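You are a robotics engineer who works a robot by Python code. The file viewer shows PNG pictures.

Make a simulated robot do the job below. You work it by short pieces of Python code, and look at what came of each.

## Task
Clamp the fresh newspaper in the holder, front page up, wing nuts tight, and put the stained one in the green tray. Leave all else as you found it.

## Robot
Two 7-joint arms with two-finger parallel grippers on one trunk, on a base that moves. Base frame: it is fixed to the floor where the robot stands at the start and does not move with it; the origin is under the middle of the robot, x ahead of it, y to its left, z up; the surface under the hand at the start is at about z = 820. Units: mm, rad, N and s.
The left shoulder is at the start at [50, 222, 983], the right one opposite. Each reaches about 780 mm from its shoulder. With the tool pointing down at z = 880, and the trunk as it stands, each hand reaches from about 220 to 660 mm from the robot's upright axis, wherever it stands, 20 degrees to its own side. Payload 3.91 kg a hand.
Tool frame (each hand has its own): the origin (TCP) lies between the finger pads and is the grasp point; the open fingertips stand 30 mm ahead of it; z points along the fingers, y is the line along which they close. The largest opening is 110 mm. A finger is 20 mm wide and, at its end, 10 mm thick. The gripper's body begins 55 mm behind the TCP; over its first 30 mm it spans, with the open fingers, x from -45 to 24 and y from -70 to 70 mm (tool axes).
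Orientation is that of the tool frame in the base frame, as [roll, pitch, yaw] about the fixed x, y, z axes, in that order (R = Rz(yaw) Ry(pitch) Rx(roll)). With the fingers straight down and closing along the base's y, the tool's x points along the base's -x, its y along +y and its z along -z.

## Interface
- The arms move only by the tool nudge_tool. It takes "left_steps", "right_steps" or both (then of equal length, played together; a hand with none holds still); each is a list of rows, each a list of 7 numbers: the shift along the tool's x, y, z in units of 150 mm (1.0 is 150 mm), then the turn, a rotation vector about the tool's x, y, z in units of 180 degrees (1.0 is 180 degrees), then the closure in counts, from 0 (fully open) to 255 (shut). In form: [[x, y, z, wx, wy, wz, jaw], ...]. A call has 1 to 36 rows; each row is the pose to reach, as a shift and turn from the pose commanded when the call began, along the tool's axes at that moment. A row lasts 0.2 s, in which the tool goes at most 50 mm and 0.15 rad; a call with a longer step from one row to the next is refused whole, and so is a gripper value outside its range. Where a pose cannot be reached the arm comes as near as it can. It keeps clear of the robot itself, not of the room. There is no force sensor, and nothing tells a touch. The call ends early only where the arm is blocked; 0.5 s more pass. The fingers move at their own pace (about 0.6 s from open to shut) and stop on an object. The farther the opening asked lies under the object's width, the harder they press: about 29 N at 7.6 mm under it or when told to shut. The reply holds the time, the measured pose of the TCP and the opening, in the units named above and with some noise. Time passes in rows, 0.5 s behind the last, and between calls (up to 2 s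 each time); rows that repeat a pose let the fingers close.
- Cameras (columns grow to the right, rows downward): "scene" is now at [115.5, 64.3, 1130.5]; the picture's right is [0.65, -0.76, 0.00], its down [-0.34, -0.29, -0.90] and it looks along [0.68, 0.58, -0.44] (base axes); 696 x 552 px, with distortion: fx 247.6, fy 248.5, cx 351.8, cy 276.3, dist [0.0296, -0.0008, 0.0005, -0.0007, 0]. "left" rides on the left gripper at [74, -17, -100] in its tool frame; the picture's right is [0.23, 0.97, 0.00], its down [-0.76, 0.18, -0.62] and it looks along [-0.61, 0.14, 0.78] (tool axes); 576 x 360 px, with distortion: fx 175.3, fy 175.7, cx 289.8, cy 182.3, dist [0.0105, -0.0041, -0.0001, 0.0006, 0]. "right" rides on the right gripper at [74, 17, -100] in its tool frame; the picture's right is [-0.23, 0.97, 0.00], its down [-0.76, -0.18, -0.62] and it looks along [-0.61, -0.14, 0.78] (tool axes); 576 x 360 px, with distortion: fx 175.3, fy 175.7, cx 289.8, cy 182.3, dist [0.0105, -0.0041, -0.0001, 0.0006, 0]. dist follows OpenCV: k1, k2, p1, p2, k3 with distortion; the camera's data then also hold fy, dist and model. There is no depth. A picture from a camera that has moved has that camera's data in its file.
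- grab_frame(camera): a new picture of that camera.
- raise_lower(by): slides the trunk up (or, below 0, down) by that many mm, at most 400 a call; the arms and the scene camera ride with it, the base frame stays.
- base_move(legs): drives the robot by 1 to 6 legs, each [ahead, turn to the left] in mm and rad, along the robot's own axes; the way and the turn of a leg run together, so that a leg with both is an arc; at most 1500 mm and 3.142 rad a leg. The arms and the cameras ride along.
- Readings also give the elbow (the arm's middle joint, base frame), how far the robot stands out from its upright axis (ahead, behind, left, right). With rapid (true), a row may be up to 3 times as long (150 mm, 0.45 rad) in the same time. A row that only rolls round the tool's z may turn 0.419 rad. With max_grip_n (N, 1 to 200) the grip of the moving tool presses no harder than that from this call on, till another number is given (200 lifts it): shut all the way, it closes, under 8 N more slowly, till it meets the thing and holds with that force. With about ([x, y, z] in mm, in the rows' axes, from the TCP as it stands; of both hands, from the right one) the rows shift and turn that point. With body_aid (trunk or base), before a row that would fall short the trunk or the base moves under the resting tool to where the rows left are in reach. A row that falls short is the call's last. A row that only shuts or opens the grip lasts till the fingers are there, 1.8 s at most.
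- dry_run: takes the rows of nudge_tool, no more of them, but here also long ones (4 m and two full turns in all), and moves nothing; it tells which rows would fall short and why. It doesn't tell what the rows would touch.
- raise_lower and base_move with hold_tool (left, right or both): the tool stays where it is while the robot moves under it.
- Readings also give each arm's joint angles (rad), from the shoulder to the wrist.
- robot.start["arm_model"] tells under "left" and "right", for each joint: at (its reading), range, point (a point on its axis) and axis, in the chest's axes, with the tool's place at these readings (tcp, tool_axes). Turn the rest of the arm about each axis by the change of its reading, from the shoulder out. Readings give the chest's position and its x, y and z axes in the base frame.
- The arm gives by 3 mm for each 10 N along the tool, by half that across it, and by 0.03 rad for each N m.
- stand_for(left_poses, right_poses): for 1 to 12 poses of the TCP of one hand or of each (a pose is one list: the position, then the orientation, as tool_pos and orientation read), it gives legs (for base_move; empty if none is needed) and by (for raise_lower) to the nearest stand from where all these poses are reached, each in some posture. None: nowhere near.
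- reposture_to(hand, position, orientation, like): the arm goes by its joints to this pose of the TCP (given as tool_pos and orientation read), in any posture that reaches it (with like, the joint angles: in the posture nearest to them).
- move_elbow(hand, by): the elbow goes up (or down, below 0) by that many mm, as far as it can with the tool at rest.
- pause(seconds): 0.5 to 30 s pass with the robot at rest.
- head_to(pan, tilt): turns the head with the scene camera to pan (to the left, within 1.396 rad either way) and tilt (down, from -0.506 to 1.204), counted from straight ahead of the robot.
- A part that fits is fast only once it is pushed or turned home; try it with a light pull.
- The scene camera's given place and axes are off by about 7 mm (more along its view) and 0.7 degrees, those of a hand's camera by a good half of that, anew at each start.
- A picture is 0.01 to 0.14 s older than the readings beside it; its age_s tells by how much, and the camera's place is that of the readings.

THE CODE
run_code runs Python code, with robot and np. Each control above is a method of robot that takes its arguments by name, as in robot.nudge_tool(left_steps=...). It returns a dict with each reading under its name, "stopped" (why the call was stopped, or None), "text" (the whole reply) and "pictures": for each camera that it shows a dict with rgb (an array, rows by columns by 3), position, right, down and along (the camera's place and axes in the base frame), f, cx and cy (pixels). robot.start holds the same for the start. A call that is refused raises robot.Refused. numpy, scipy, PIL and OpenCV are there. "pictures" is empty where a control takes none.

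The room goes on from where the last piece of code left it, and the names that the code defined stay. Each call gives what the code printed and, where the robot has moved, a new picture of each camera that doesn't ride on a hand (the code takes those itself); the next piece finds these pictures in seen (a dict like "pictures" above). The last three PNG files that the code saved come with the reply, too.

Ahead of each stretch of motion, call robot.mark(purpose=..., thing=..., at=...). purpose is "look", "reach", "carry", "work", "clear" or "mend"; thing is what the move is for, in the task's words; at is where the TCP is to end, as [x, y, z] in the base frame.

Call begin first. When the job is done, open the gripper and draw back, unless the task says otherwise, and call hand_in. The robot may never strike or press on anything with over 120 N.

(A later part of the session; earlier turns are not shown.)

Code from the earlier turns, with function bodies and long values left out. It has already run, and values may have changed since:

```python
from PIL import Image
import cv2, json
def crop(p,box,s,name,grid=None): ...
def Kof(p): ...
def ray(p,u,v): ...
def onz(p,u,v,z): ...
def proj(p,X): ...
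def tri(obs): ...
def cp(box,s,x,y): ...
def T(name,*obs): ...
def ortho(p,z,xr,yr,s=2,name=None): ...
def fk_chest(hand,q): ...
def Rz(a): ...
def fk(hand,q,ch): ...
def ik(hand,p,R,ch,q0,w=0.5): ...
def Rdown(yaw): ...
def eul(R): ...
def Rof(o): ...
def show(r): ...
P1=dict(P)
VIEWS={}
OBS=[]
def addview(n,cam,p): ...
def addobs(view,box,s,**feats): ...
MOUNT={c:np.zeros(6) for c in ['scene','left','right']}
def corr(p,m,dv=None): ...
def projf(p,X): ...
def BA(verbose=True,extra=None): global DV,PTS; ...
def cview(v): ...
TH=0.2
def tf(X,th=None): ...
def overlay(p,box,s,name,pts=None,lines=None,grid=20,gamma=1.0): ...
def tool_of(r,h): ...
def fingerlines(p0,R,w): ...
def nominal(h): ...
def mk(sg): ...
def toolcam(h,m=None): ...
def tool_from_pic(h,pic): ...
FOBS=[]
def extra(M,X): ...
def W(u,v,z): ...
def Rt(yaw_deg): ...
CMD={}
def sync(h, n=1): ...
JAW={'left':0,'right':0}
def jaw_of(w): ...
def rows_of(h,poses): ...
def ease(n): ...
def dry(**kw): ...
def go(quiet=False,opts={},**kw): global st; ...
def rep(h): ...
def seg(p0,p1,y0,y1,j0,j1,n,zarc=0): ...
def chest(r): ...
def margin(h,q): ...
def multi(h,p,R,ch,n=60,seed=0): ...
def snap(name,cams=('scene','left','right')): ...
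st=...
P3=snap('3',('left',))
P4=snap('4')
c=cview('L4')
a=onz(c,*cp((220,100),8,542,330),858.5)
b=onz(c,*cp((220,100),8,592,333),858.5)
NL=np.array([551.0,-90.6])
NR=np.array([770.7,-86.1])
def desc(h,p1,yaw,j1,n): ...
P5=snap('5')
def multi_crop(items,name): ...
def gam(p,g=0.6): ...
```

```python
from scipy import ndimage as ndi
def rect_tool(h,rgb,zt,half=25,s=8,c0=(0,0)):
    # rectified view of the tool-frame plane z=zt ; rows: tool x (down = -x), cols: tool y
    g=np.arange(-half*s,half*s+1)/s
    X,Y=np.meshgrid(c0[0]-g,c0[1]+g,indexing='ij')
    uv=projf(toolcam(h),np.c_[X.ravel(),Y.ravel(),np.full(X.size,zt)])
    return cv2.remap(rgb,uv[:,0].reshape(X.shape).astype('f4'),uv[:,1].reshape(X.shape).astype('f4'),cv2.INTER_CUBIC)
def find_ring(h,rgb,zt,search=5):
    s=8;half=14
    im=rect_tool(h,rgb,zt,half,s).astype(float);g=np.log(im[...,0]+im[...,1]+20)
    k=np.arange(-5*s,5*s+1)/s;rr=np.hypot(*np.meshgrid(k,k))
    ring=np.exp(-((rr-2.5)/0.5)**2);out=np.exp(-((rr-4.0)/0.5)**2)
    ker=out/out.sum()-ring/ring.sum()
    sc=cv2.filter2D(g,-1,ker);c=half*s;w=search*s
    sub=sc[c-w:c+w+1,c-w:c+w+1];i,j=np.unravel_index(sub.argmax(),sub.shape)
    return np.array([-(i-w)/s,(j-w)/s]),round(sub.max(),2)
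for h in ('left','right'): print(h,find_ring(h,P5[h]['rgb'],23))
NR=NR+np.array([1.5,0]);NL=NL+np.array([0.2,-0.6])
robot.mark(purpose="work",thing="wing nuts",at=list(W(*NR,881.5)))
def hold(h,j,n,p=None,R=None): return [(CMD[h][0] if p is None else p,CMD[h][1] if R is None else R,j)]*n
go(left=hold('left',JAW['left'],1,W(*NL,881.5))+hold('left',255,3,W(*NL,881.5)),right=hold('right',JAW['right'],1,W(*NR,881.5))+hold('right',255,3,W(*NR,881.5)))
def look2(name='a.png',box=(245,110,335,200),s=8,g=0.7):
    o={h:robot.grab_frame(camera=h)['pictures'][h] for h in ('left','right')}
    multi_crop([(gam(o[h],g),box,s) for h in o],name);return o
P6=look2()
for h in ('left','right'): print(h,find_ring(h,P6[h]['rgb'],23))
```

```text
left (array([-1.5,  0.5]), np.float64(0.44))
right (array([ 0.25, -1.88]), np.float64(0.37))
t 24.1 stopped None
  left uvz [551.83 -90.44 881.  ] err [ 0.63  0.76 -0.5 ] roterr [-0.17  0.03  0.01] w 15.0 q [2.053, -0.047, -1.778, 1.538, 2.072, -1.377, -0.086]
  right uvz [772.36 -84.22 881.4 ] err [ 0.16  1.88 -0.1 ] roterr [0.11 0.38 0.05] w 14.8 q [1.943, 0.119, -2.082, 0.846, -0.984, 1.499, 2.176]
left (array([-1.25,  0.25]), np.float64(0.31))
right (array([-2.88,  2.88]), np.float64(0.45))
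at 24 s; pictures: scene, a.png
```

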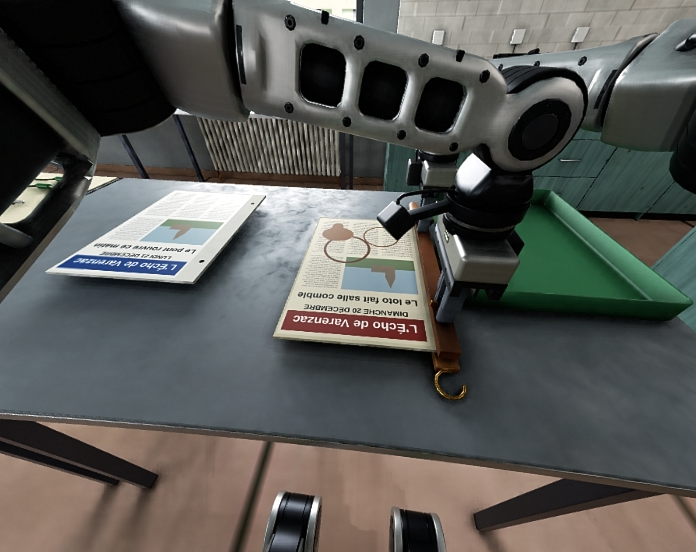

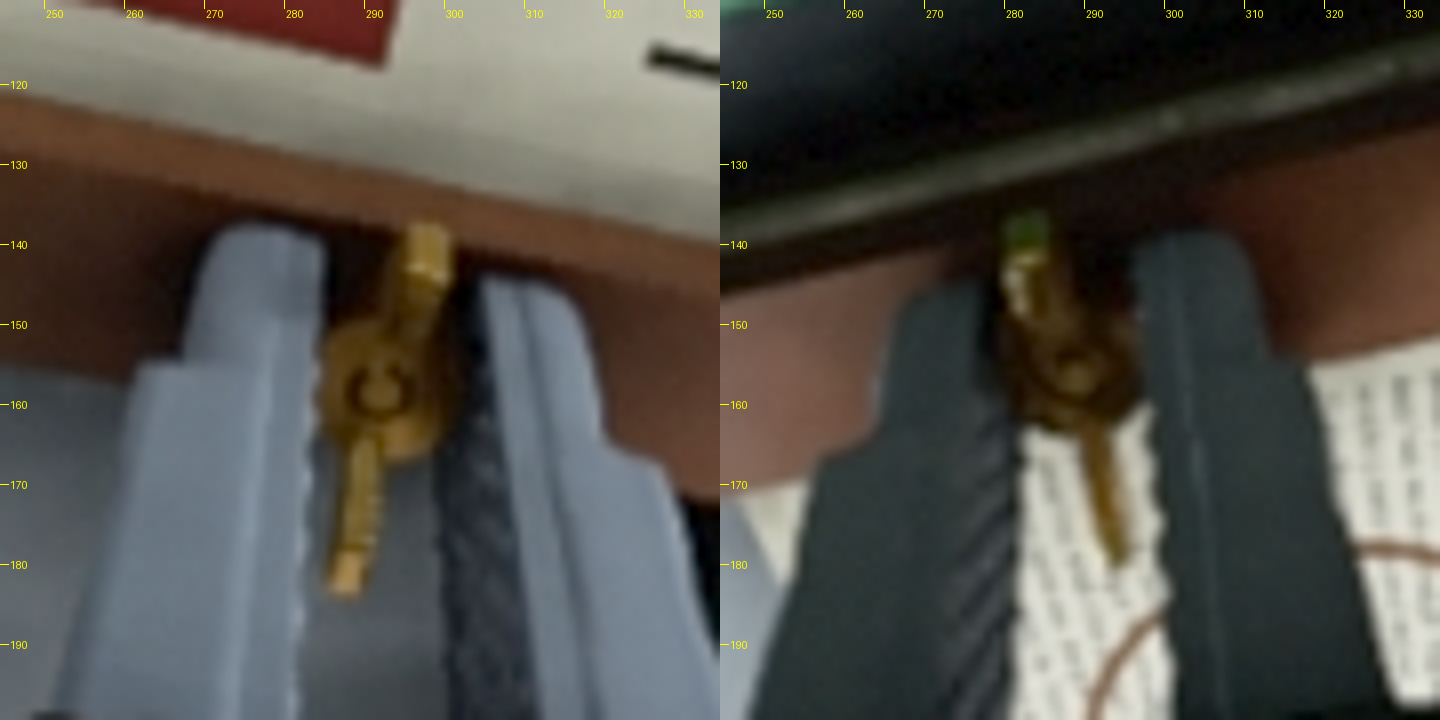

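```python
YAW={'left':-90.,'right':-270.}
def roll(h,dy,n,j,dz=0,p0=None,y0=None):
    p0=CMD[h][0] if p0 is None else p0;y0=YAW[h] if y0 is None else y0
    return [(p0+np.array([0,0,dz*t]),Rt(y0+dy*t),j) for t in ease(n)]
go(left=roll('left',170,11,255),right=roll('right',170,11,255))
for h in YAW: YAW[h]+=170
P7=look2()
P7s=snap('7',('scene',))
crop(P7s['scene'],(380,190,500,410),5,'b.png',20)
multi_crop([(P7['left'],(0,0,576,260),1),(P7['right'],(0,0,576,260),1)],'c.png')
```

```text
t 26.7 stopped None
  left uvz [552.78 -89.81 881.9 ] err [1.58 1.39 0.4 ] roterr [-0.06 -0.32  0.02] w 15.0 q [2.349, -0.162, -2.086, 1.536, 2.463, -1.131, 2.667]
  right uvz [772.83 -84.42 881.8 ] err [0.63 1.68 0.3 ] roterr [-0.24  0.31 -0.3 ] w 14.8 q [1.834, 0.155, -1.808, 0.838, -1.248, 1.609, -0.735]
at 27 s; pictures: scene, a.png, b.png, c.png
```

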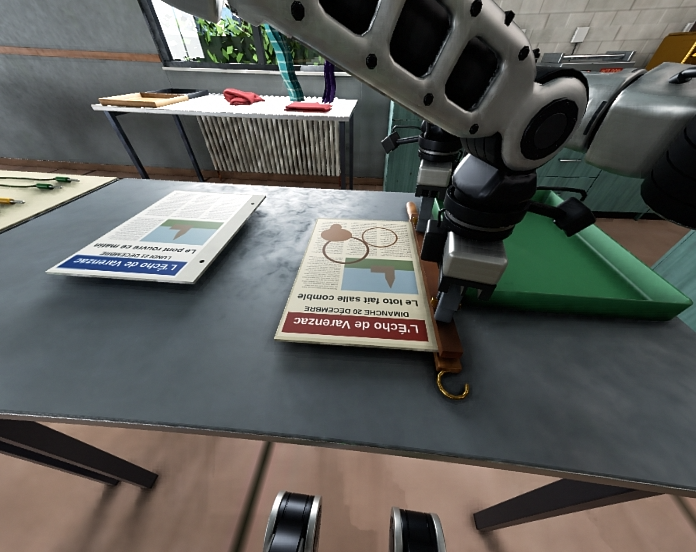

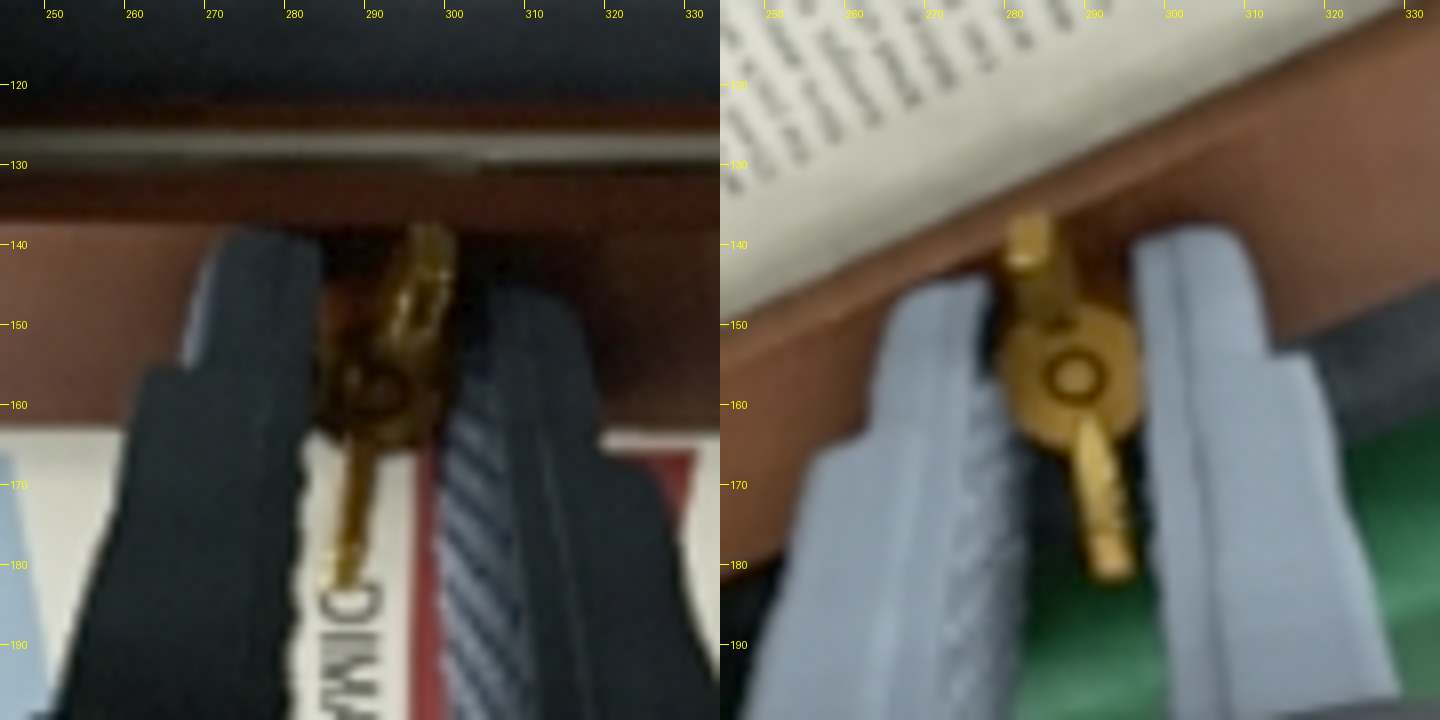

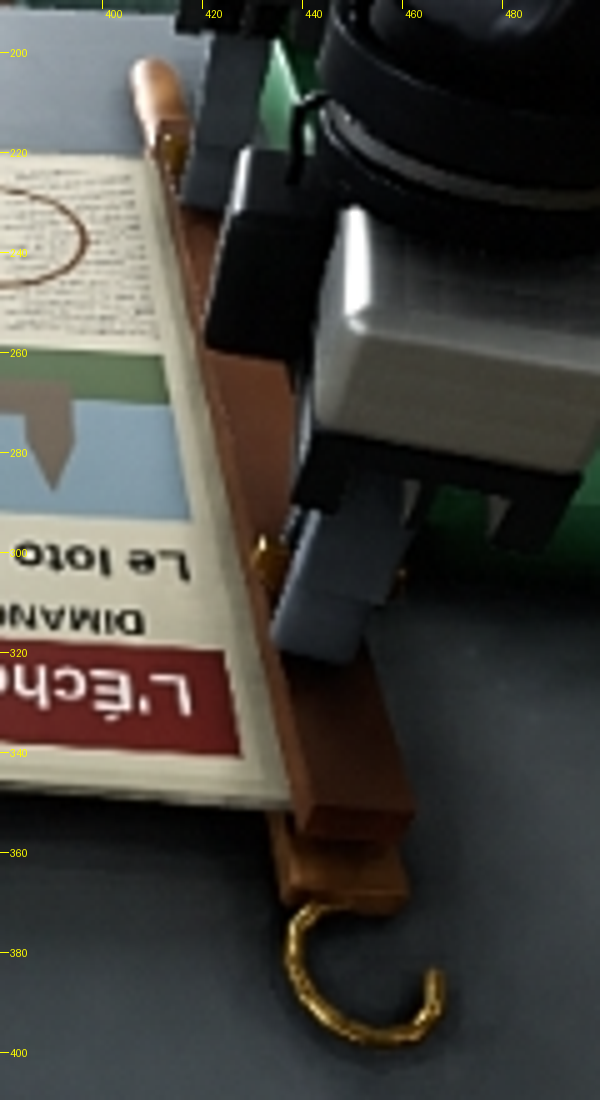

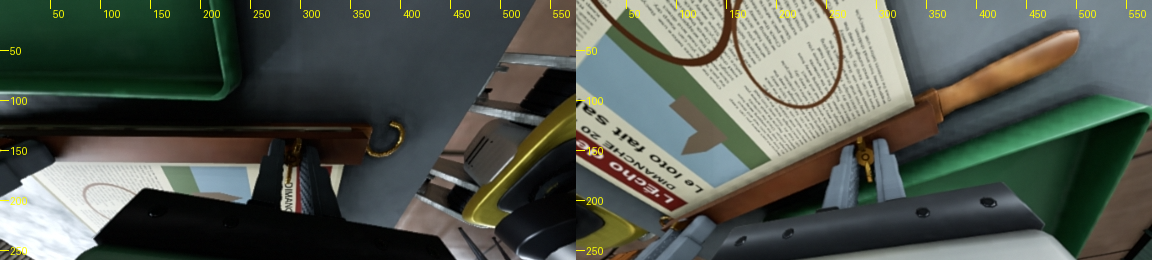

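```python
def shift(a,b,box,rad=8,up=4):
    x0,y0,x1,y1=box
    A=cv2.resize(cv2.cvtColor(a[y0:y1,x0:x1],cv2.COLOR_RGB2GRAY).astype('f4'),None,fx=up,fy=up,interpolation=cv2.INTER_CUBIC)
    B=cv2.resize(cv2.cvtColor(b[y0-rad:y1+rad,x0-rad:x1+rad],cv2.COLOR_RGB2GRAY).astype('f4'),None,fx=up,fy=up,interpolation=cv2.INTER_CUBIC)
    m=cv2.matchTemplate(B,A,cv2.TM_CCOEFF_NORMED);i,j=np.unravel_index(m.argmax(),m.shape)
    d=np.array([j,i],float)
    if 0<i<m.shape[0]-1 and 0<j<m.shape[1]-1:
        d[0]+=0.5*(m[i,j-1]-m[i,j+1])/(m[i,j-1]-2*m[i,j]+m[i,j+1]);d[1]+=0.5*(m[i-1,j]-m[i+1,j])/(m[i-1,j]-2*m[i,j]+m[i+1,j])
    return d/up-rad,round(float(m.max()),2)
REF=dict(hook=((430,366,470,404),825),handle=((404,198,419,213),832),title=((385,315,428,345),835),titleL=((270,310,310,342),835),stain=((318,220,360,245),835),fresh=((160,255,210,288),844),tray=((655,290,694,324),840))
def moved(pic,keys=None,base=None):
    base=P1['scene'] if base is None else base
    c=cview('S1')
    for k,(box,z) in REF.items():
        if keys and k not in keys: continue
        d,q=shift(base['rgb'],pic['rgb'],box);m=np.array([(box[0]+box[2])/2,(box[1]+box[3])/2])
        print(' ',k,'px',d,q,'mm',tf(onz(c,*(m+d),z)-onz(c,*m,z))[:2])
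moved(P5['scene']);print();moved(P7s['scene'])
print(P1['scene']['position'],P7s['scene']['position'])
```

```text
hook px [ 0.1  -0.13] 0.88 mm [ 0.17 -0.15]
  handle px [ 0.04 -1.29] 0.7 mm [ 7.08 -0.6 ]
  title px [ 0.1  -0.27] 0.98 mm [ 0.46 -0.16]
  titleL px [-0.03 -0.25] 0.98 mm [0.39 0.16]
  stain px [ 0.06 -0.16] 0.97 mm [ 0.62 -0.03]
  fresh px [-0.1  -0.28] 0.99 mm [0.62 0.56]
  tray px [ 0.45 -0.18] 1.0 mm [ 0.44 -0.87]

  hook px [ 2.57 -0.92] 0.87 mm [ 1.43 -3.14]
  handle px [-2.84 -0.52] 0.99 mm [2.03 6.74]
  title px [ 1.17 -0.05] 0.97 mm [ 0.25 -1.55]
  titleL px [0.5  1.84] 0.96 mm [-2.86 -1.54]
  stain px [-1.7   0.42] 0.96 mm [-1.99  3.23]
  fresh px [ 0.02 -0.14] 0.99 mm [0.32 0.17]
  tray px [ 0.16 -0.11] 1.0 mm [ 0.24 -0.38]
[ 317.    77.1 1105.6] [ 316.9   77.  1105.3]
at 27 s; pictures: none, as the robot has not moved
```

```python
PROF=np.cumsum([.5]+[1]*7+[.5])/8
def roll2(h,dy,j,dz=0,p0=None,y0=None):
    p0=CMD[h][0] if p0 is None else p0;y0=YAW[h] if y0 is None else y0
    return [(p0+np.array([0,0,dz*t]),Rt(y0+dy*t),j) for t in PROF]
JO=jaw_of(50)
go(**{h:hold(h,JO,1)+roll2(h,-180,JO) for h in YAW})
for h in YAW: YAW[h]-=180
P8=look2()
for h in YAW: print(h,find_ring(h,P8[h]['rgb'],20.3))
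P8s=robot.grab_frame(camera='scene')['pictures']['scene'];moved(P8s)
```

```text
t 29.3 stopped None
  left uvz [552.14 -91.42 882.  ] err [ 0.94 -0.22  0.5 ] roterr [-0.14  0.18 -0.19] w 49.9 q [1.953, -0.035, -1.674, 1.534, 1.962, -1.475, -0.216]
  right uvz [771.91 -86.48 882.2 ] err [-0.29 -0.38  0.7 ] roterr [ 0.12 -0.29  0.02] w 50.0 q [1.932, 0.131, -2.049, 0.855, -1.025, 1.503, 2.365]
left (array([-0.12,  1.  ]), np.float64(0.44))
right (array([-3.  ,  0.62]), np.float64(0.44))
  hook px [ 2.46 -1.08] 0.85 mm [ 1.6  -3.05]
  handle px [-3.48 -4.09] 0.45 mm [21.78  7.08]
  title px [ 1.06 -0.21] 0.97 mm [ 0.5  -1.43]
  titleL px [0.35 1.69] 0.96 mm [-2.63 -1.26]
  stain px [-1.76  0.24] 0.96 mm [-1.33  3.45]
  fresh px [-0.07 -0.23] 0.99 mm [0.52 0.44]
  tray px [ 0.33 -0.17] 0.99 mm [ 0.4 -0.7]
at 29 s; pictures: scene, a.png
```

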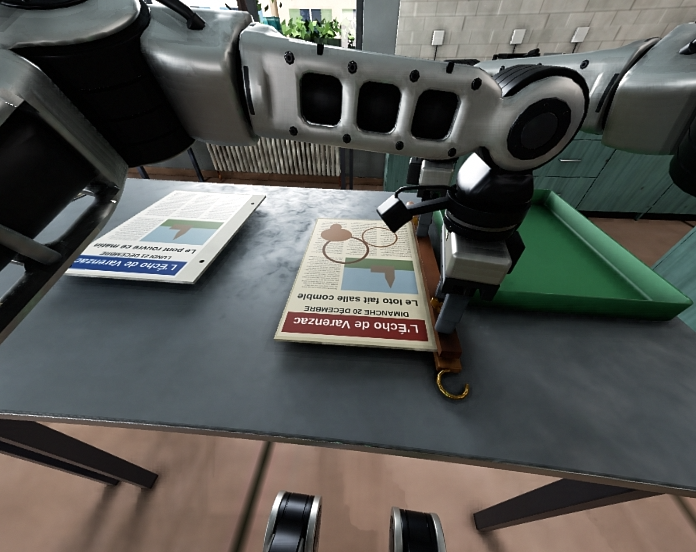

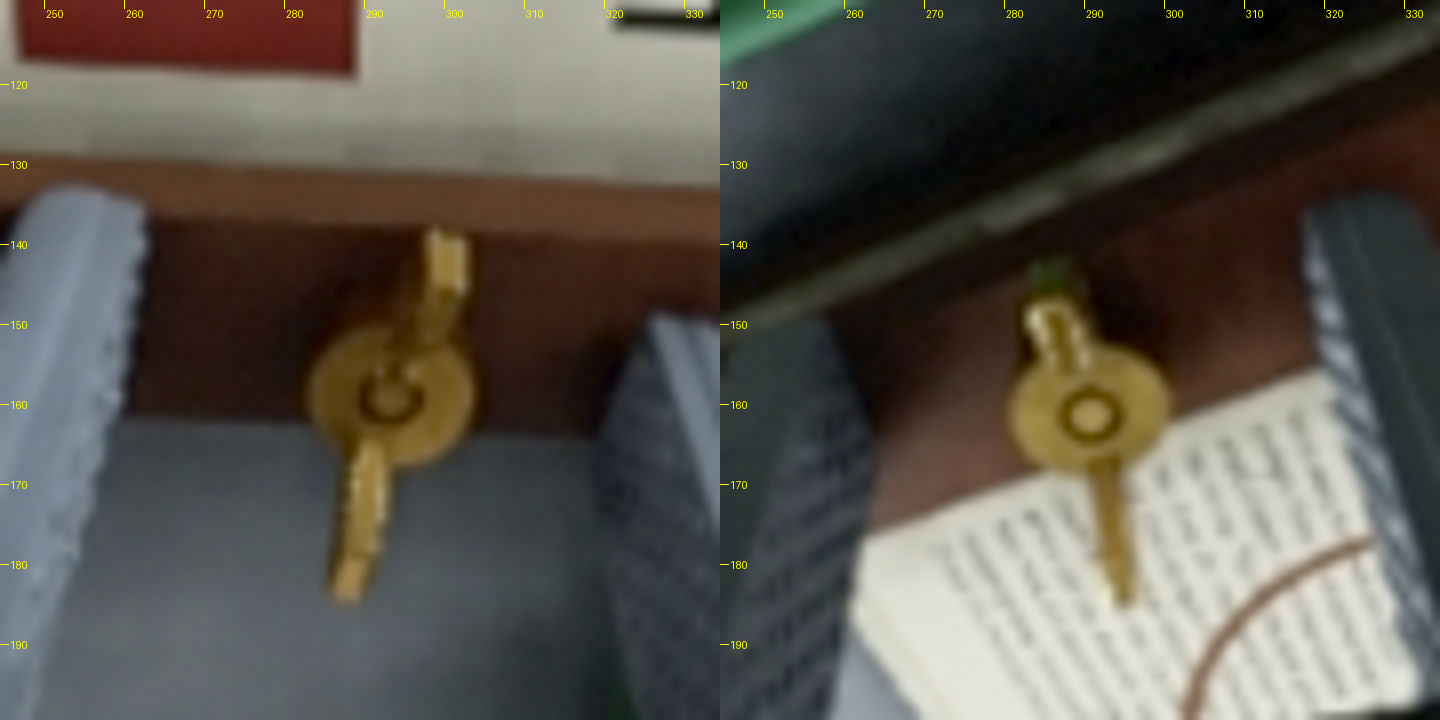

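```python
TURN={'left':170.,'right':170.}
def stroke(hands,off,dy=180,dz=0.5,dz0=0):
    kw={}
    for h in hands:
        o=off.get(h,(0,0));p=CMD[h][0]+CMD[h][1]@np.array([o[0],o[1],0.])+np.array([0,0,dz0])
        kw[h]=hold(h,jaw_of(30),1,p)+hold(h,255,1,p)+roll2(h,dy,255,dz,p0=p)
    go(**kw)
    for h in hands: YAW[h]+=dy;TURN[h]+=dy
def back(hands,dy=-180):
    go(**{h:hold(h,JO,1)+roll2(h,dy,JO) for h in hands})
    for h in hands: YAW[h]+=dy
BOTH=('left','right')
stroke(BOTH,dict(left=(0.2,0.7),right=(-2.4,0.5)),dz0=0.3)
P9=look2()
for h in YAW: print(h,find_ring(h,P9[h]['rgb'],20.3))
P9s=robot.grab_frame(camera='scene')['pictures']['scene'];moved(P9s)
crop(gam(P9s),(410,285,480,375),10,'b.png',10)
```

```text
t 32.2 stopped None
  left uvz [552.54 -90.99 882.1 ] err [ 0.61  0.14 -0.2 ] roterr [-0.06 -0.02  0.31] w 14.7 q [2.335, -0.159, -2.073, 1.529, 2.452, -1.143, 2.679]
  right uvz [772.56 -82.73 881.8 ] err [ 0.44  0.92 -0.5 ] roterr [ 0.23 -0.01  0.16] w 14.9 q [1.831, 0.157, -1.799, 0.843, -1.253, 1.606, -0.738]
left (array([-3.75, -2.  ]), np.float64(0.44))
right (array([-1.88,  0.12]), np.float64(0.52))
  hook px [ 2.64 -0.39] 0.84 mm [ 0.82 -3.1 ]
  handle px [-2.02 -0.22] 0.99 mm [0.64 4.84]
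  title px [1.31 0.29] 0.96 mm [-0.27 -1.71]
  titleL px [0.73 1.78] 0.96 mm [-2.73 -1.81]
  stain px [-1.01  0.6 ] 0.96 mm [-2.52  1.72]
  fresh px [ 0.06 -0.01] 1.0 mm [ 0.04 -0.07]
  tray px [0.02 0.04] 1.0 mm [-0.07  0.03]
at 32 s; pictures: scene, a.png, b.png
```

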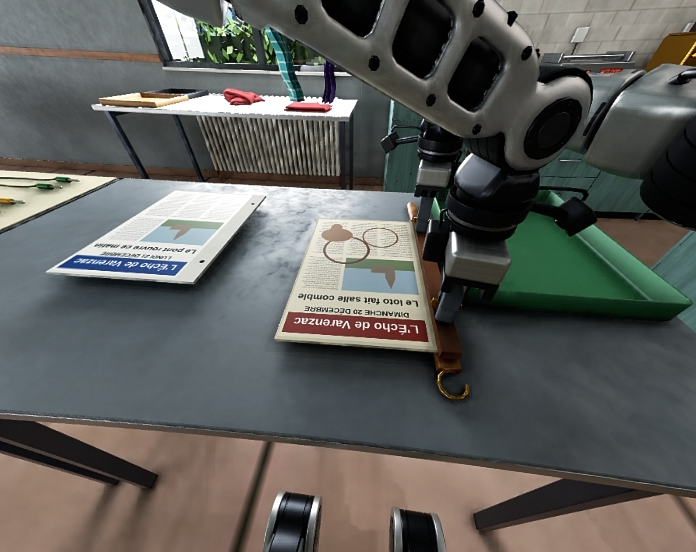

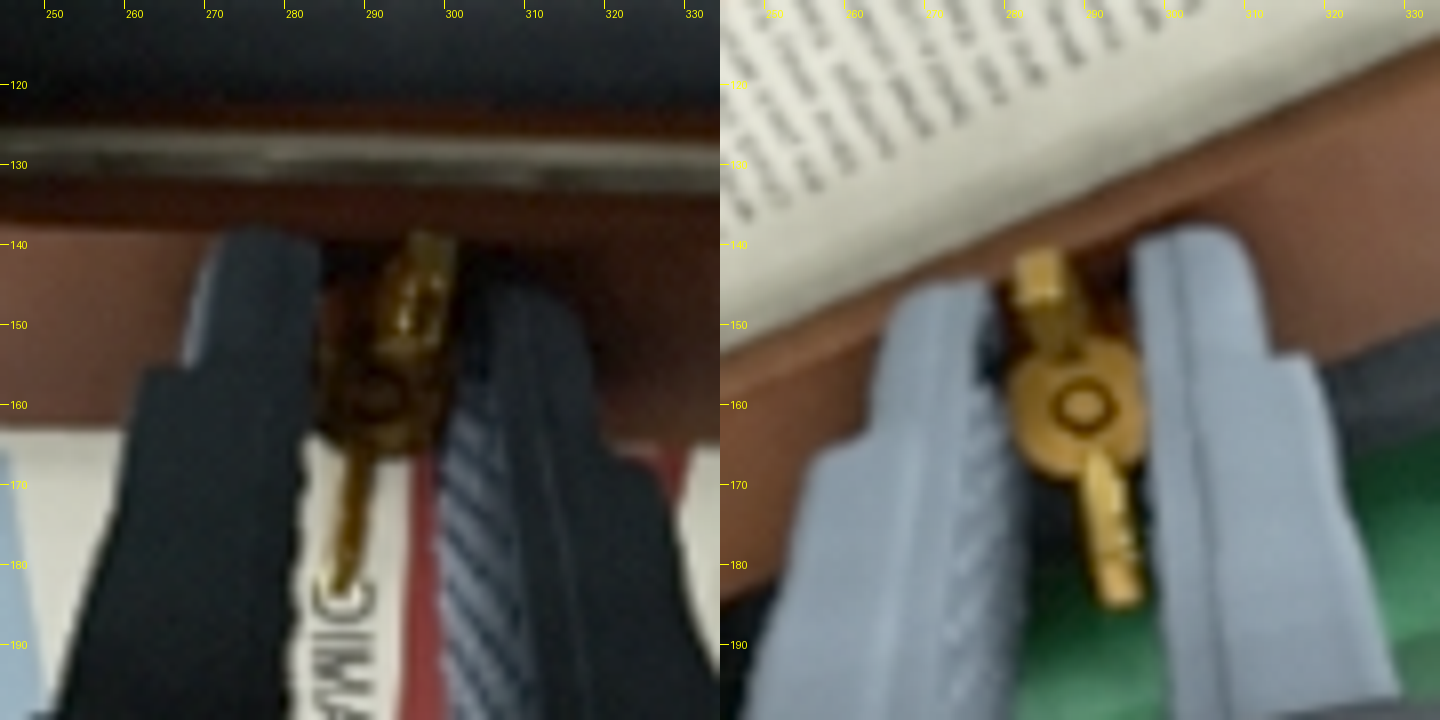

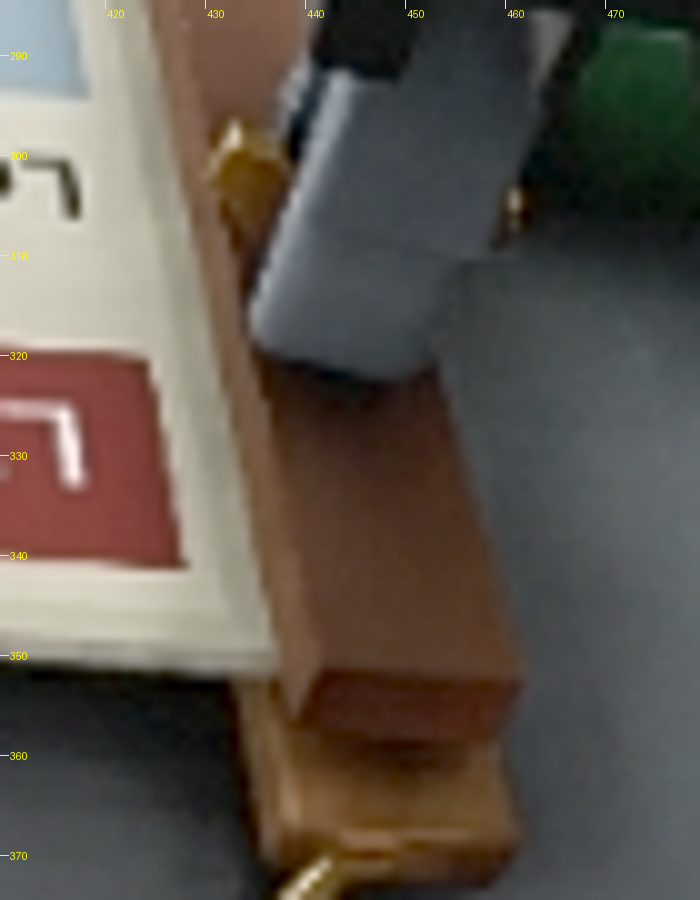

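```python
for nm,box in dict(wing=(429,294,437,308),finger=(434,312,452,324),barend=(436,346,464,360),bb=(432,362,464,373),title=(410,318,430,345)).items():
    print(nm,shift(P7s['rgb'],P9s['rgb'],box,rad=4,up=6))
for h in BOTH:
    for nm,box in dict(wingfar=(282,168,300,188),wingnear=(278,134,304,150),barL=(215,110,262,150),barR=(322,100,370,140),barL2=(215,152,255,190)).items():
        print(h,nm,shift(P7[h]['rgb'],P9[h]['rgb'],box,rad=7,up=4))
multi_crop([(gam(P7s),(420,288,470,375),9),(gam(P9s),(420,288,470,375),9),(gam(P1['scene']),(420,288,470,375),9)],'a.png')
multi_crop([(gam(P7['right']),(40,170,160,260),6),(gam(P9['right']),(40,170,160,260),6)],'b.png')
multi_crop([(gam(P7['left']),(310,90,420,180),7),(gam(P9['left']),(310,90,420,180),7)],'c.png')
```

```text
Traceback (most recent call last):
  File "code29", line 3, in <module>
    print(nm,shift(P7s['rgb'],P9s['rgb'],box,rad=4,up=6))
                   ~~~^^^^^^^
KeyError: 'rgb'
at 32 s; pictures: none, as the robot has not moved
```

```python
P7s=P7s['scene']
for nm,box in dict(wing=(429,294,437,308),finger=(434,312,452,324),barend=(436,346,464,360),bb=(432,362,464,373),title=(410,318,430,345)).items():
    print(nm,shift(P7s['rgb'],P9s['rgb'],box,rad=4,up=6))
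for h in BOTH:
    for nm,box in dict(wingfar=(282,168,300,188),wingnear=(278,134,304,150),barL=(215,110,262,150),barR=(322,100,370,140),barL2=(215,152,255,190)).items():
        print(h,nm,shift(P7[h]['rgb'],P9[h]['rgb'],box,rad=7,up=4))
multi_crop([(gam(P7s),(420,288,470,375),9),(gam(P9s),(420,288,470,375),9),(gam(P1['scene']),(420,288,470,375),9)],'a.png')
multi_crop([(gam(P7['right']),(40,170,160,260),6),(gam(P9['right']),(40,170,160,260),6)],'b.png')
multi_crop([(gam(P7['left']),(310,90,420,180),7),(gam(P9['left']),(310,90,420,180),7)],'c.png')
```

```text
wing (array([ 0.86, -0.09]), 0.88)
finger (array([1.02, 0.5 ]), 0.93)
barend (array([-0.72,  0.41]), 0.93)
bb (array([0.14, 0.27]), 0.88)
title (array([0.12, 0.41]), 0.98)
left wingfar (array([-0.35, -0.01]), 0.96)
left wingnear (array([-0.04,  1.19]), 0.88)
left barL (array([-0.32,  0.18]), 0.99)
left barR (array([-0.64,  1.54]), 0.92)
left barL2 (array([-0.16, -0.19]), 1.0)
right wingfar (array([0.84, 3.27]), 0.95)
right wingnear (array([0.65, 3.85]), 0.8)
right barL (array([1.79, 3.29]), 0.98)
right barR (array([0.19, 5.87]), 0.98)
right barL2 (array([-1.1 ,  3.41]), 0.99)
at 32 s; pictures: a.png, b.png, c.png
```

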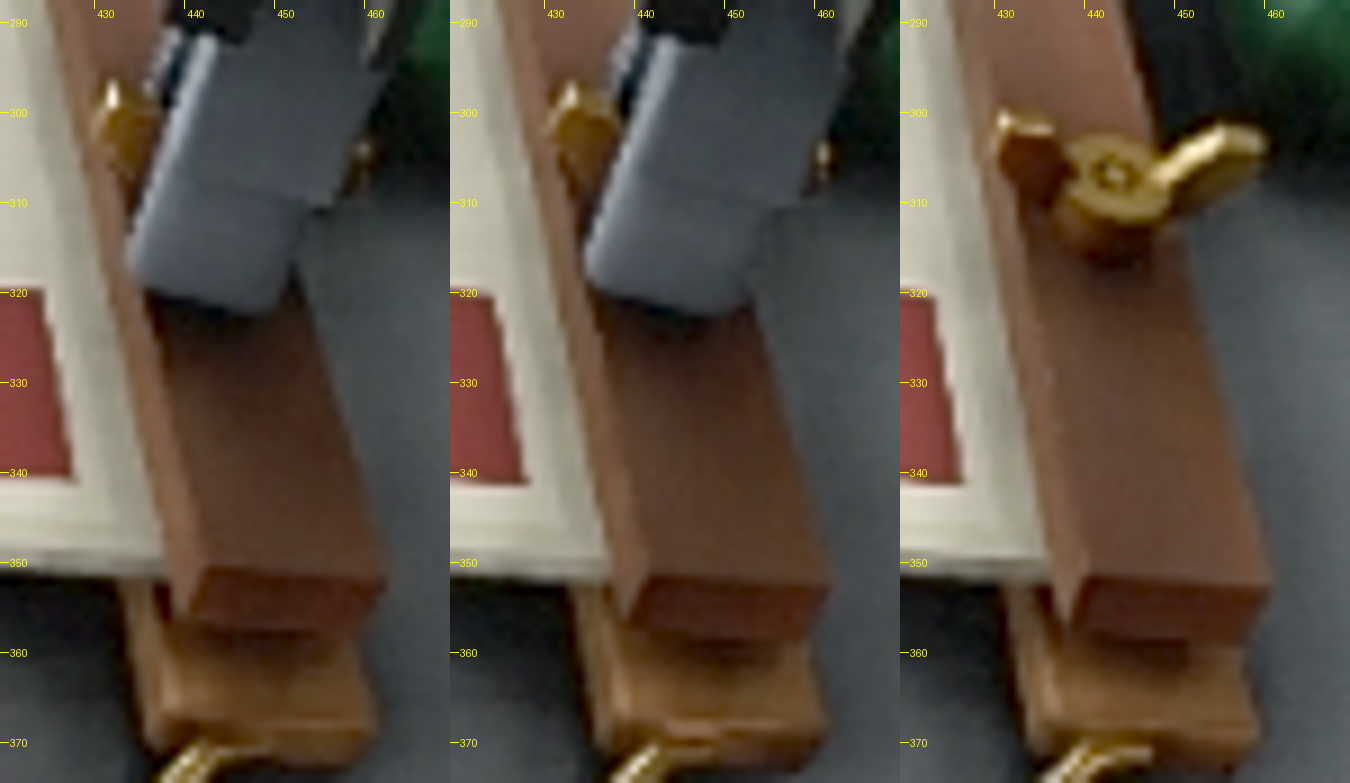

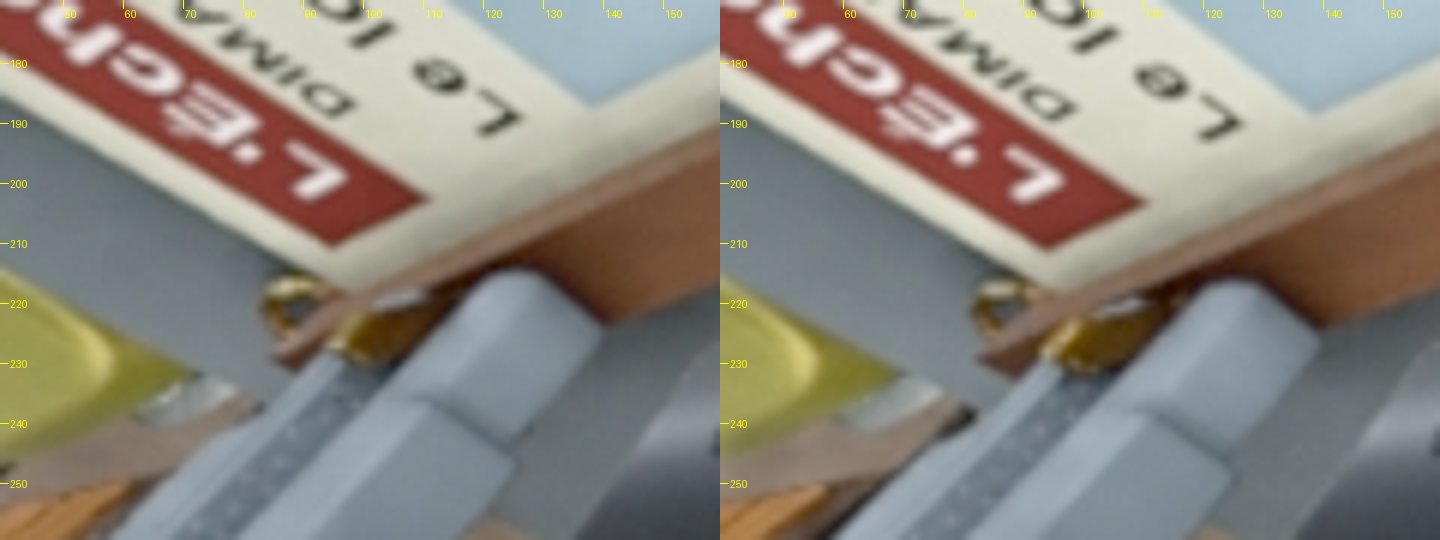

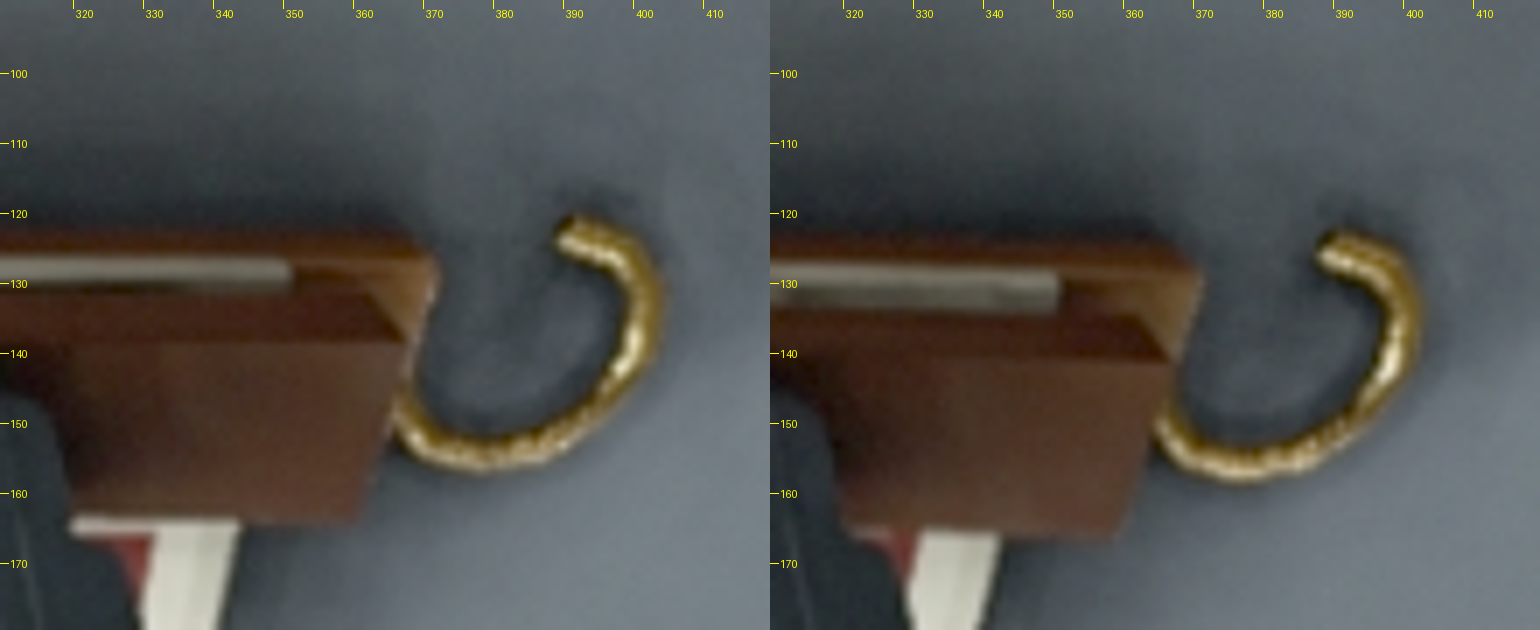

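```python
back(BOTH)
P10=look2()
for h in YAW: print(h,find_ring(h,P10[h]['rgb'],20.3))
def rect_world(h,rgb,p0,R,z,c,half=(45,30),s=8):
    # table-frame rectified image about centre c (u,v); rows: u (up), cols: v (left)
    gu=np.arange(-half[0]*s,half[0]*s+1)/s;gv=np.arange(-half[1]*s,half[1]*s+1)/s
    U,V=np.meshgrid(c[0]-gu,c[1]-gv,indexing='ij')
    X=np.c_[U.ravel(),V.ravel(),np.full(U.size,z)]@Rz(TH).T
    uv=projf(toolcam(h),(X-p0)@R)
    return cv2.remap(rgb,uv[:,0].reshape(U.shape).astype('f4'),uv[:,1].reshape(U.shape).astype('f4'),cv2.INTER_CUBIC)
for h,nm,y0 in (('left','b.png',-90),('right','c.png',-270)):
    ims=[]
    for pic,yaw,z in ((P5,y0,881.5),(P7,y0+170,881.5),(P8,y0-10,881.5),(P9,y0+170,882.3),(P10,y0-10,882.3)):
        im=rect_world(h,gam(pic[h])['rgb'],W(0,0,z),Rt(yaw),849.5,(0,0),half=(50,22),s=7)
        im=np.ascontiguousarray(im)
        for k in range(-20,21,5): cv2.line(im,(154+k*7,0),(154+k*7,12 if k else 24),(255,255,0))
        ims.append(im)
    Image.fromarray(np.hstack(ims)).save(nm)
```

```text
t 35.2 stopped None
  left uvz [552.38 -90.24 883.1 ] err [0.46 0.88 0.8 ] roterr [-0.07  0.28 -0.02] w 49.9 q [1.941, -0.035, -1.663, 1.529, 1.95, -1.487, -0.215]
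  right uvz [772.78 -82.68 881.9 ] err [ 0.65  0.97 -0.4 ] roterr [-0.13 -0.07 -0.04] w 50.0 q [1.93, 0.119, -2.051, 0.845, -1.021, 1.506, 2.363]
left (array([-0.25, -0.62]), np.float64(0.58))
right (array([1.38, 0.5 ]), np.float64(0.48))
at 35 s; pictures: scene, a.png, b.png, c.png
```

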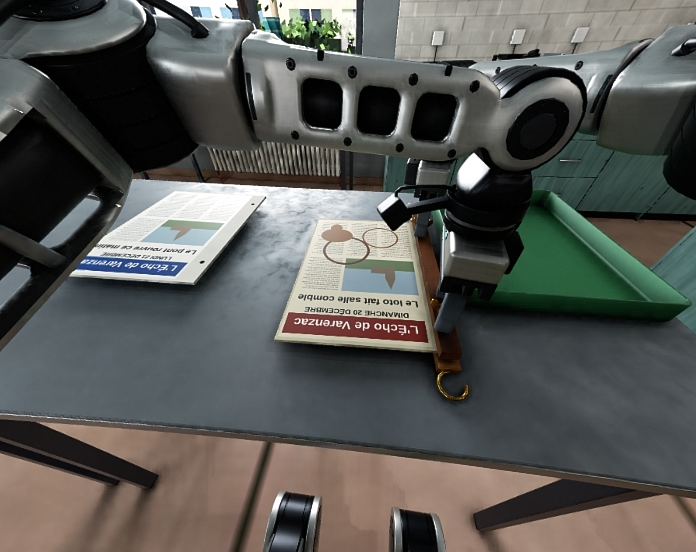

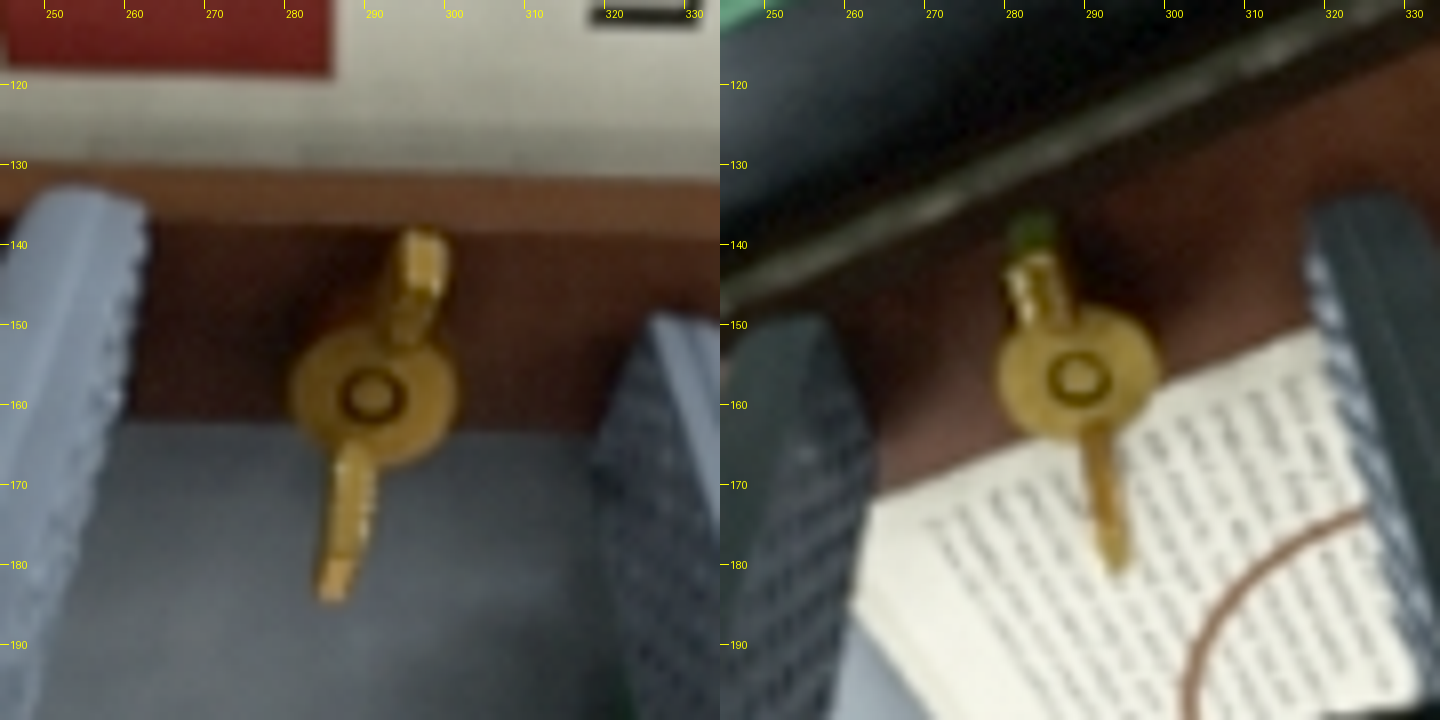

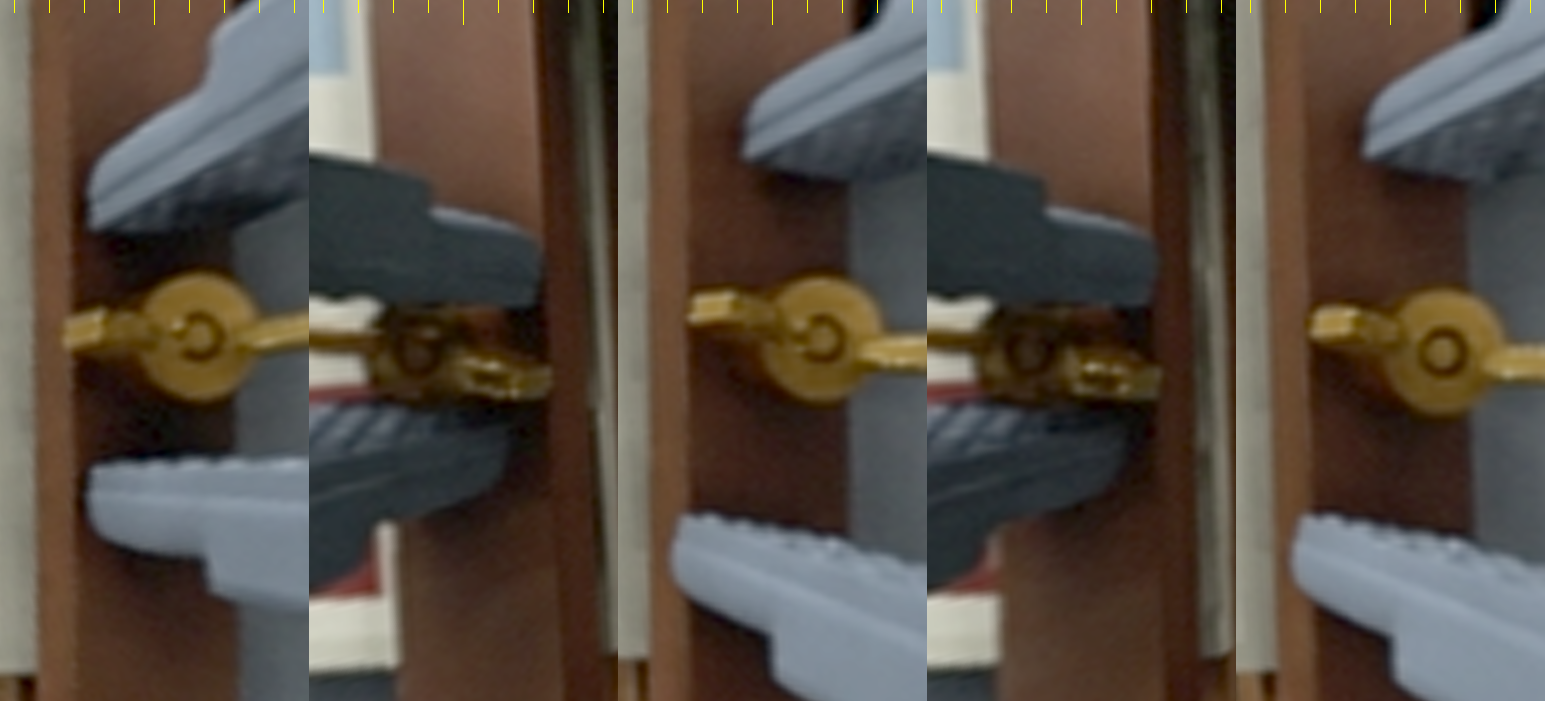

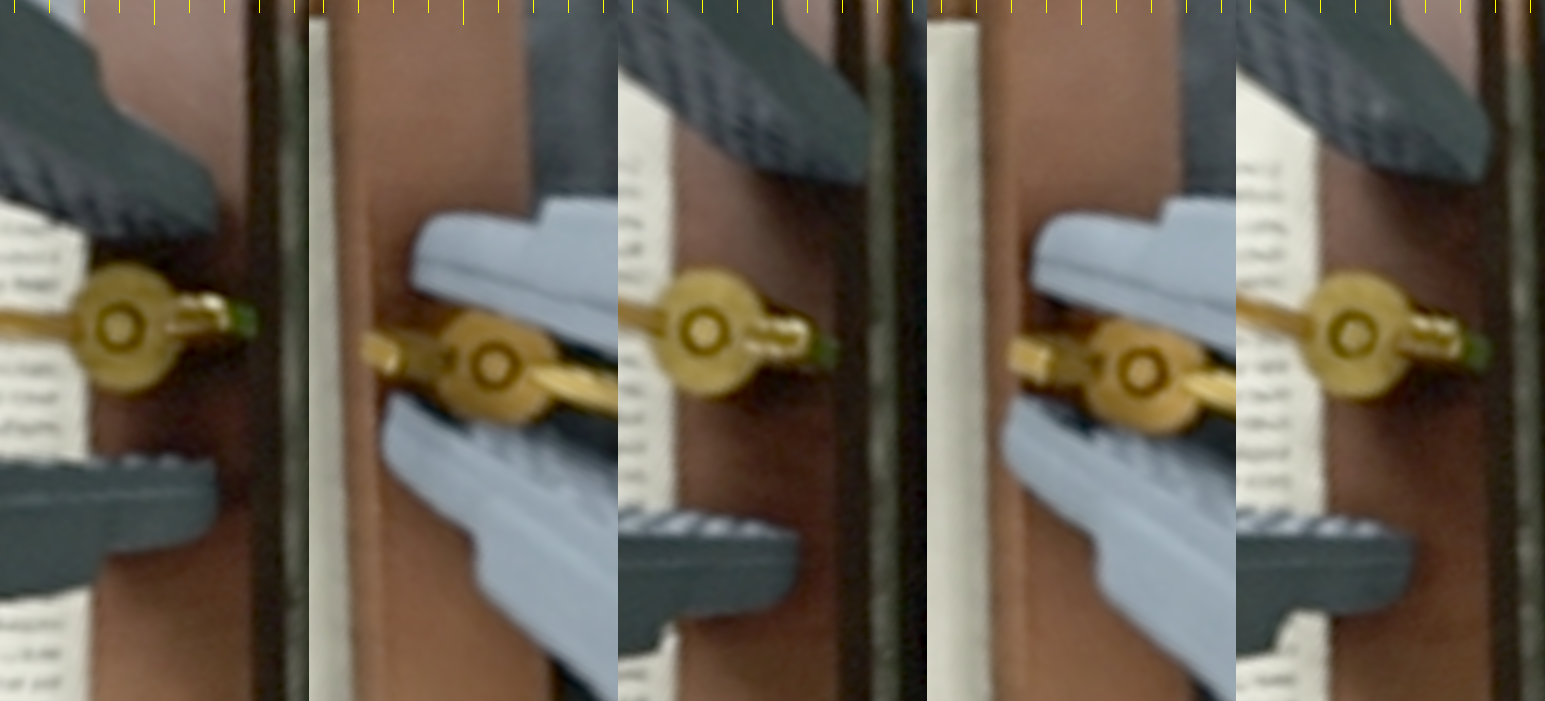

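```python
def find_hub(h,rgb,zt=20.3,search=5):
    s=8;half=18
    im=rect_tool(h,rgb,zt,half,s).astype(float)
    r,g,b=im[...,0],im[...,1],im[...,2]
    gold=np.clip((g-b)/(r+g+b+30),0,0.2)*np.clip((r+g)/200,0,1)**0.5
    k=np.arange(-11*s,11*s+1)/s;rr=np.hypot(*np.meshgrid(k,k))
    a=np.exp(-((rr-6.9)/0.7)**2);o=np.exp(-((rr-9.3)/0.7)**2)
    sc=cv2.filter2D(gold,-1,a/a.sum()-o/o.sum());c=half*s;w=search*s
    sub=sc[c-w:c+w+1,c-w:c+w+1];i,j=np.unravel_index(sub.argmax(),sub.shape)
    return np.array([-(i-w)/s,(j-w)/s]),round(sub.max(),3)
for PP in (P5,P8,P10): print([(find_hub(h,PP[h]['rgb']),find_ring(h,PP[h]['rgb'],20.3)) for h in BOTH])
HIST=[]
def cycle(hands,off,dy=180,dz=0.5,dz0=0,jo=None):
    kw={};jo=JO if jo is None else jo
    for h in hands:
        o=off.get(h,(0,0));p=CMD[h][0]+CMD[h][1]@np.array([o[0],o[1],0.])+np.array([0,0,dz0]);p1=p+np.array([0,0,dz])
        kw[h]=hold(h,jaw_of(28),1,p)+hold(h,255,1,p)+roll2(h,dy,255,dz,p0=p)+[(p1,Rt(YAW[h]+dy),255),(p1,Rt(YAW[h]+dy),jo)]+roll2(h,-dy,jo,0,p0=p1,y0=YAW[h]+dy)
    r=go(quiet=True,**kw)
    for h in hands: TURN[h]+=dy
    o={h:robot.grab_frame(camera=h)['pictures'][h] for h in BOTH}
    HIST.append((dict(TURN),o,{h:CMD[h][0].copy() for h in BOTH}))
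    res={h:find_hub(h,o[h]['rgb']) for h in hands}
    print('t',r['time'],TURN,{h:(res[h][0],res[h][1],find_ring(h,o[h]['rgb'],20.3),tf(CMD[h][0]),tf(r[h+'_tool_pos'])[2].round(1)) for h in hands})
    return {h:res[h][0] for h in hands},r
def strip(hist,name,box=(262,128,322,192),s=5):
    rows=[]
    for h in BOTH:
        rows.append(np.hstack([cv2.resize(gam(o[h],0.7)['rgb'][box[1]:box[3],box[0]:box[2]],None,fx=s,fy=s,interpolation=cv2.INTER_CUBIC) for _,o,_ in hist]))
    Image.fromarray(np.vstack(rows)).save(name)
off=dict(left=(0,-0.3),right=(1.2,0.2))
for i in range(2):
    res,r=cycle(BOTH,off)
    if r['stopped']: break
    off={h:np.clip(0.6*res[h],-1.2,1.2) for h in BOTH}
strip([(0,P8,0),(0,P10,0)]+HIST,'a.png',s=6)
moved(robot.grab_frame(camera='scene')['pictures']['scene'])
```

```text
[((array([0.5 , 0.38]), np.float64(0.099)), (array([0.12, 0.12]), np.float64(0.45))), ((array([ 2.38, -1.5 ]), np.float64(0.097)), (array([ 1.75, -1.5 ]), np.float64(0.38)))]
[((array([0.25, 1.12]), np.float64(0.09)), (array([-0.12,  1.  ]), np.float64(0.44))), ((array([-2.38,  0.5 ]), np.float64(0.102)), (array([-3.  ,  0.62]), np.float64(0.44)))]
[((array([-0.25, -0.5 ]), np.float64(0.086)), (array([-0.25, -0.62]), np.float64(0.58))), ((array([1.88, 0.25]), np.float64(0.103)), (array([1.38, 0.5 ]), np.float64(0.48)))]
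t 40.5 {'left': 530.0, 'right': 530.0} {'left': (array([-0.12,  0.38]), np.float64(0.091), (array([-0.12,  0.25]), np.float64(0.57)), array([551.63, -91.07, 882.8 ]), np.float64(882.9)), 'right': (array([-0.75,  0.  ]), np.float64(0.101), (array([-1.12,  0.12]), np.float64(0.65)), array([771.72, -84.8 , 882.8 ]), np.float64(882.3))}
t 46.0 {'left': 710.0, 'right': 710.0} {'left': (array([0.5 , 0.12]), np.float64(0.089), (array([0.62, 0.  ]), np.float64(0.56)), array([551.84, -91.19, 883.3 ]), np.float64(883.9)), 'right': (array([1.  , 0.38]), np.float64(0.101), (array([0.75, 0.5 ]), np.float64(0.68)), array([771.8 , -84.35, 883.3 ]), np.float64(883.5))}
  hook px [ 1.82 -0.67] 0.84 mm [ 1.04 -2.23]
  handle px [-3.45 -5.98] 0.35 mm [32.71  6.33]
  title px [0.67 0.08] 0.98 mm [-0.04 -0.88]
  titleL px [-0.04  1.45] 0.97 mm [-2.31 -0.64]
  stain px [-1.46  0.21] 0.97 mm [-1.13  2.86]
  fresh px [-0.1  -0.22] 0.99 mm [0.48 0.47]
  tray px [ 0.35 -0.17] 1.0 mm [ 0.4  -0.73]
at 46 s; pictures: scene, a.png
```

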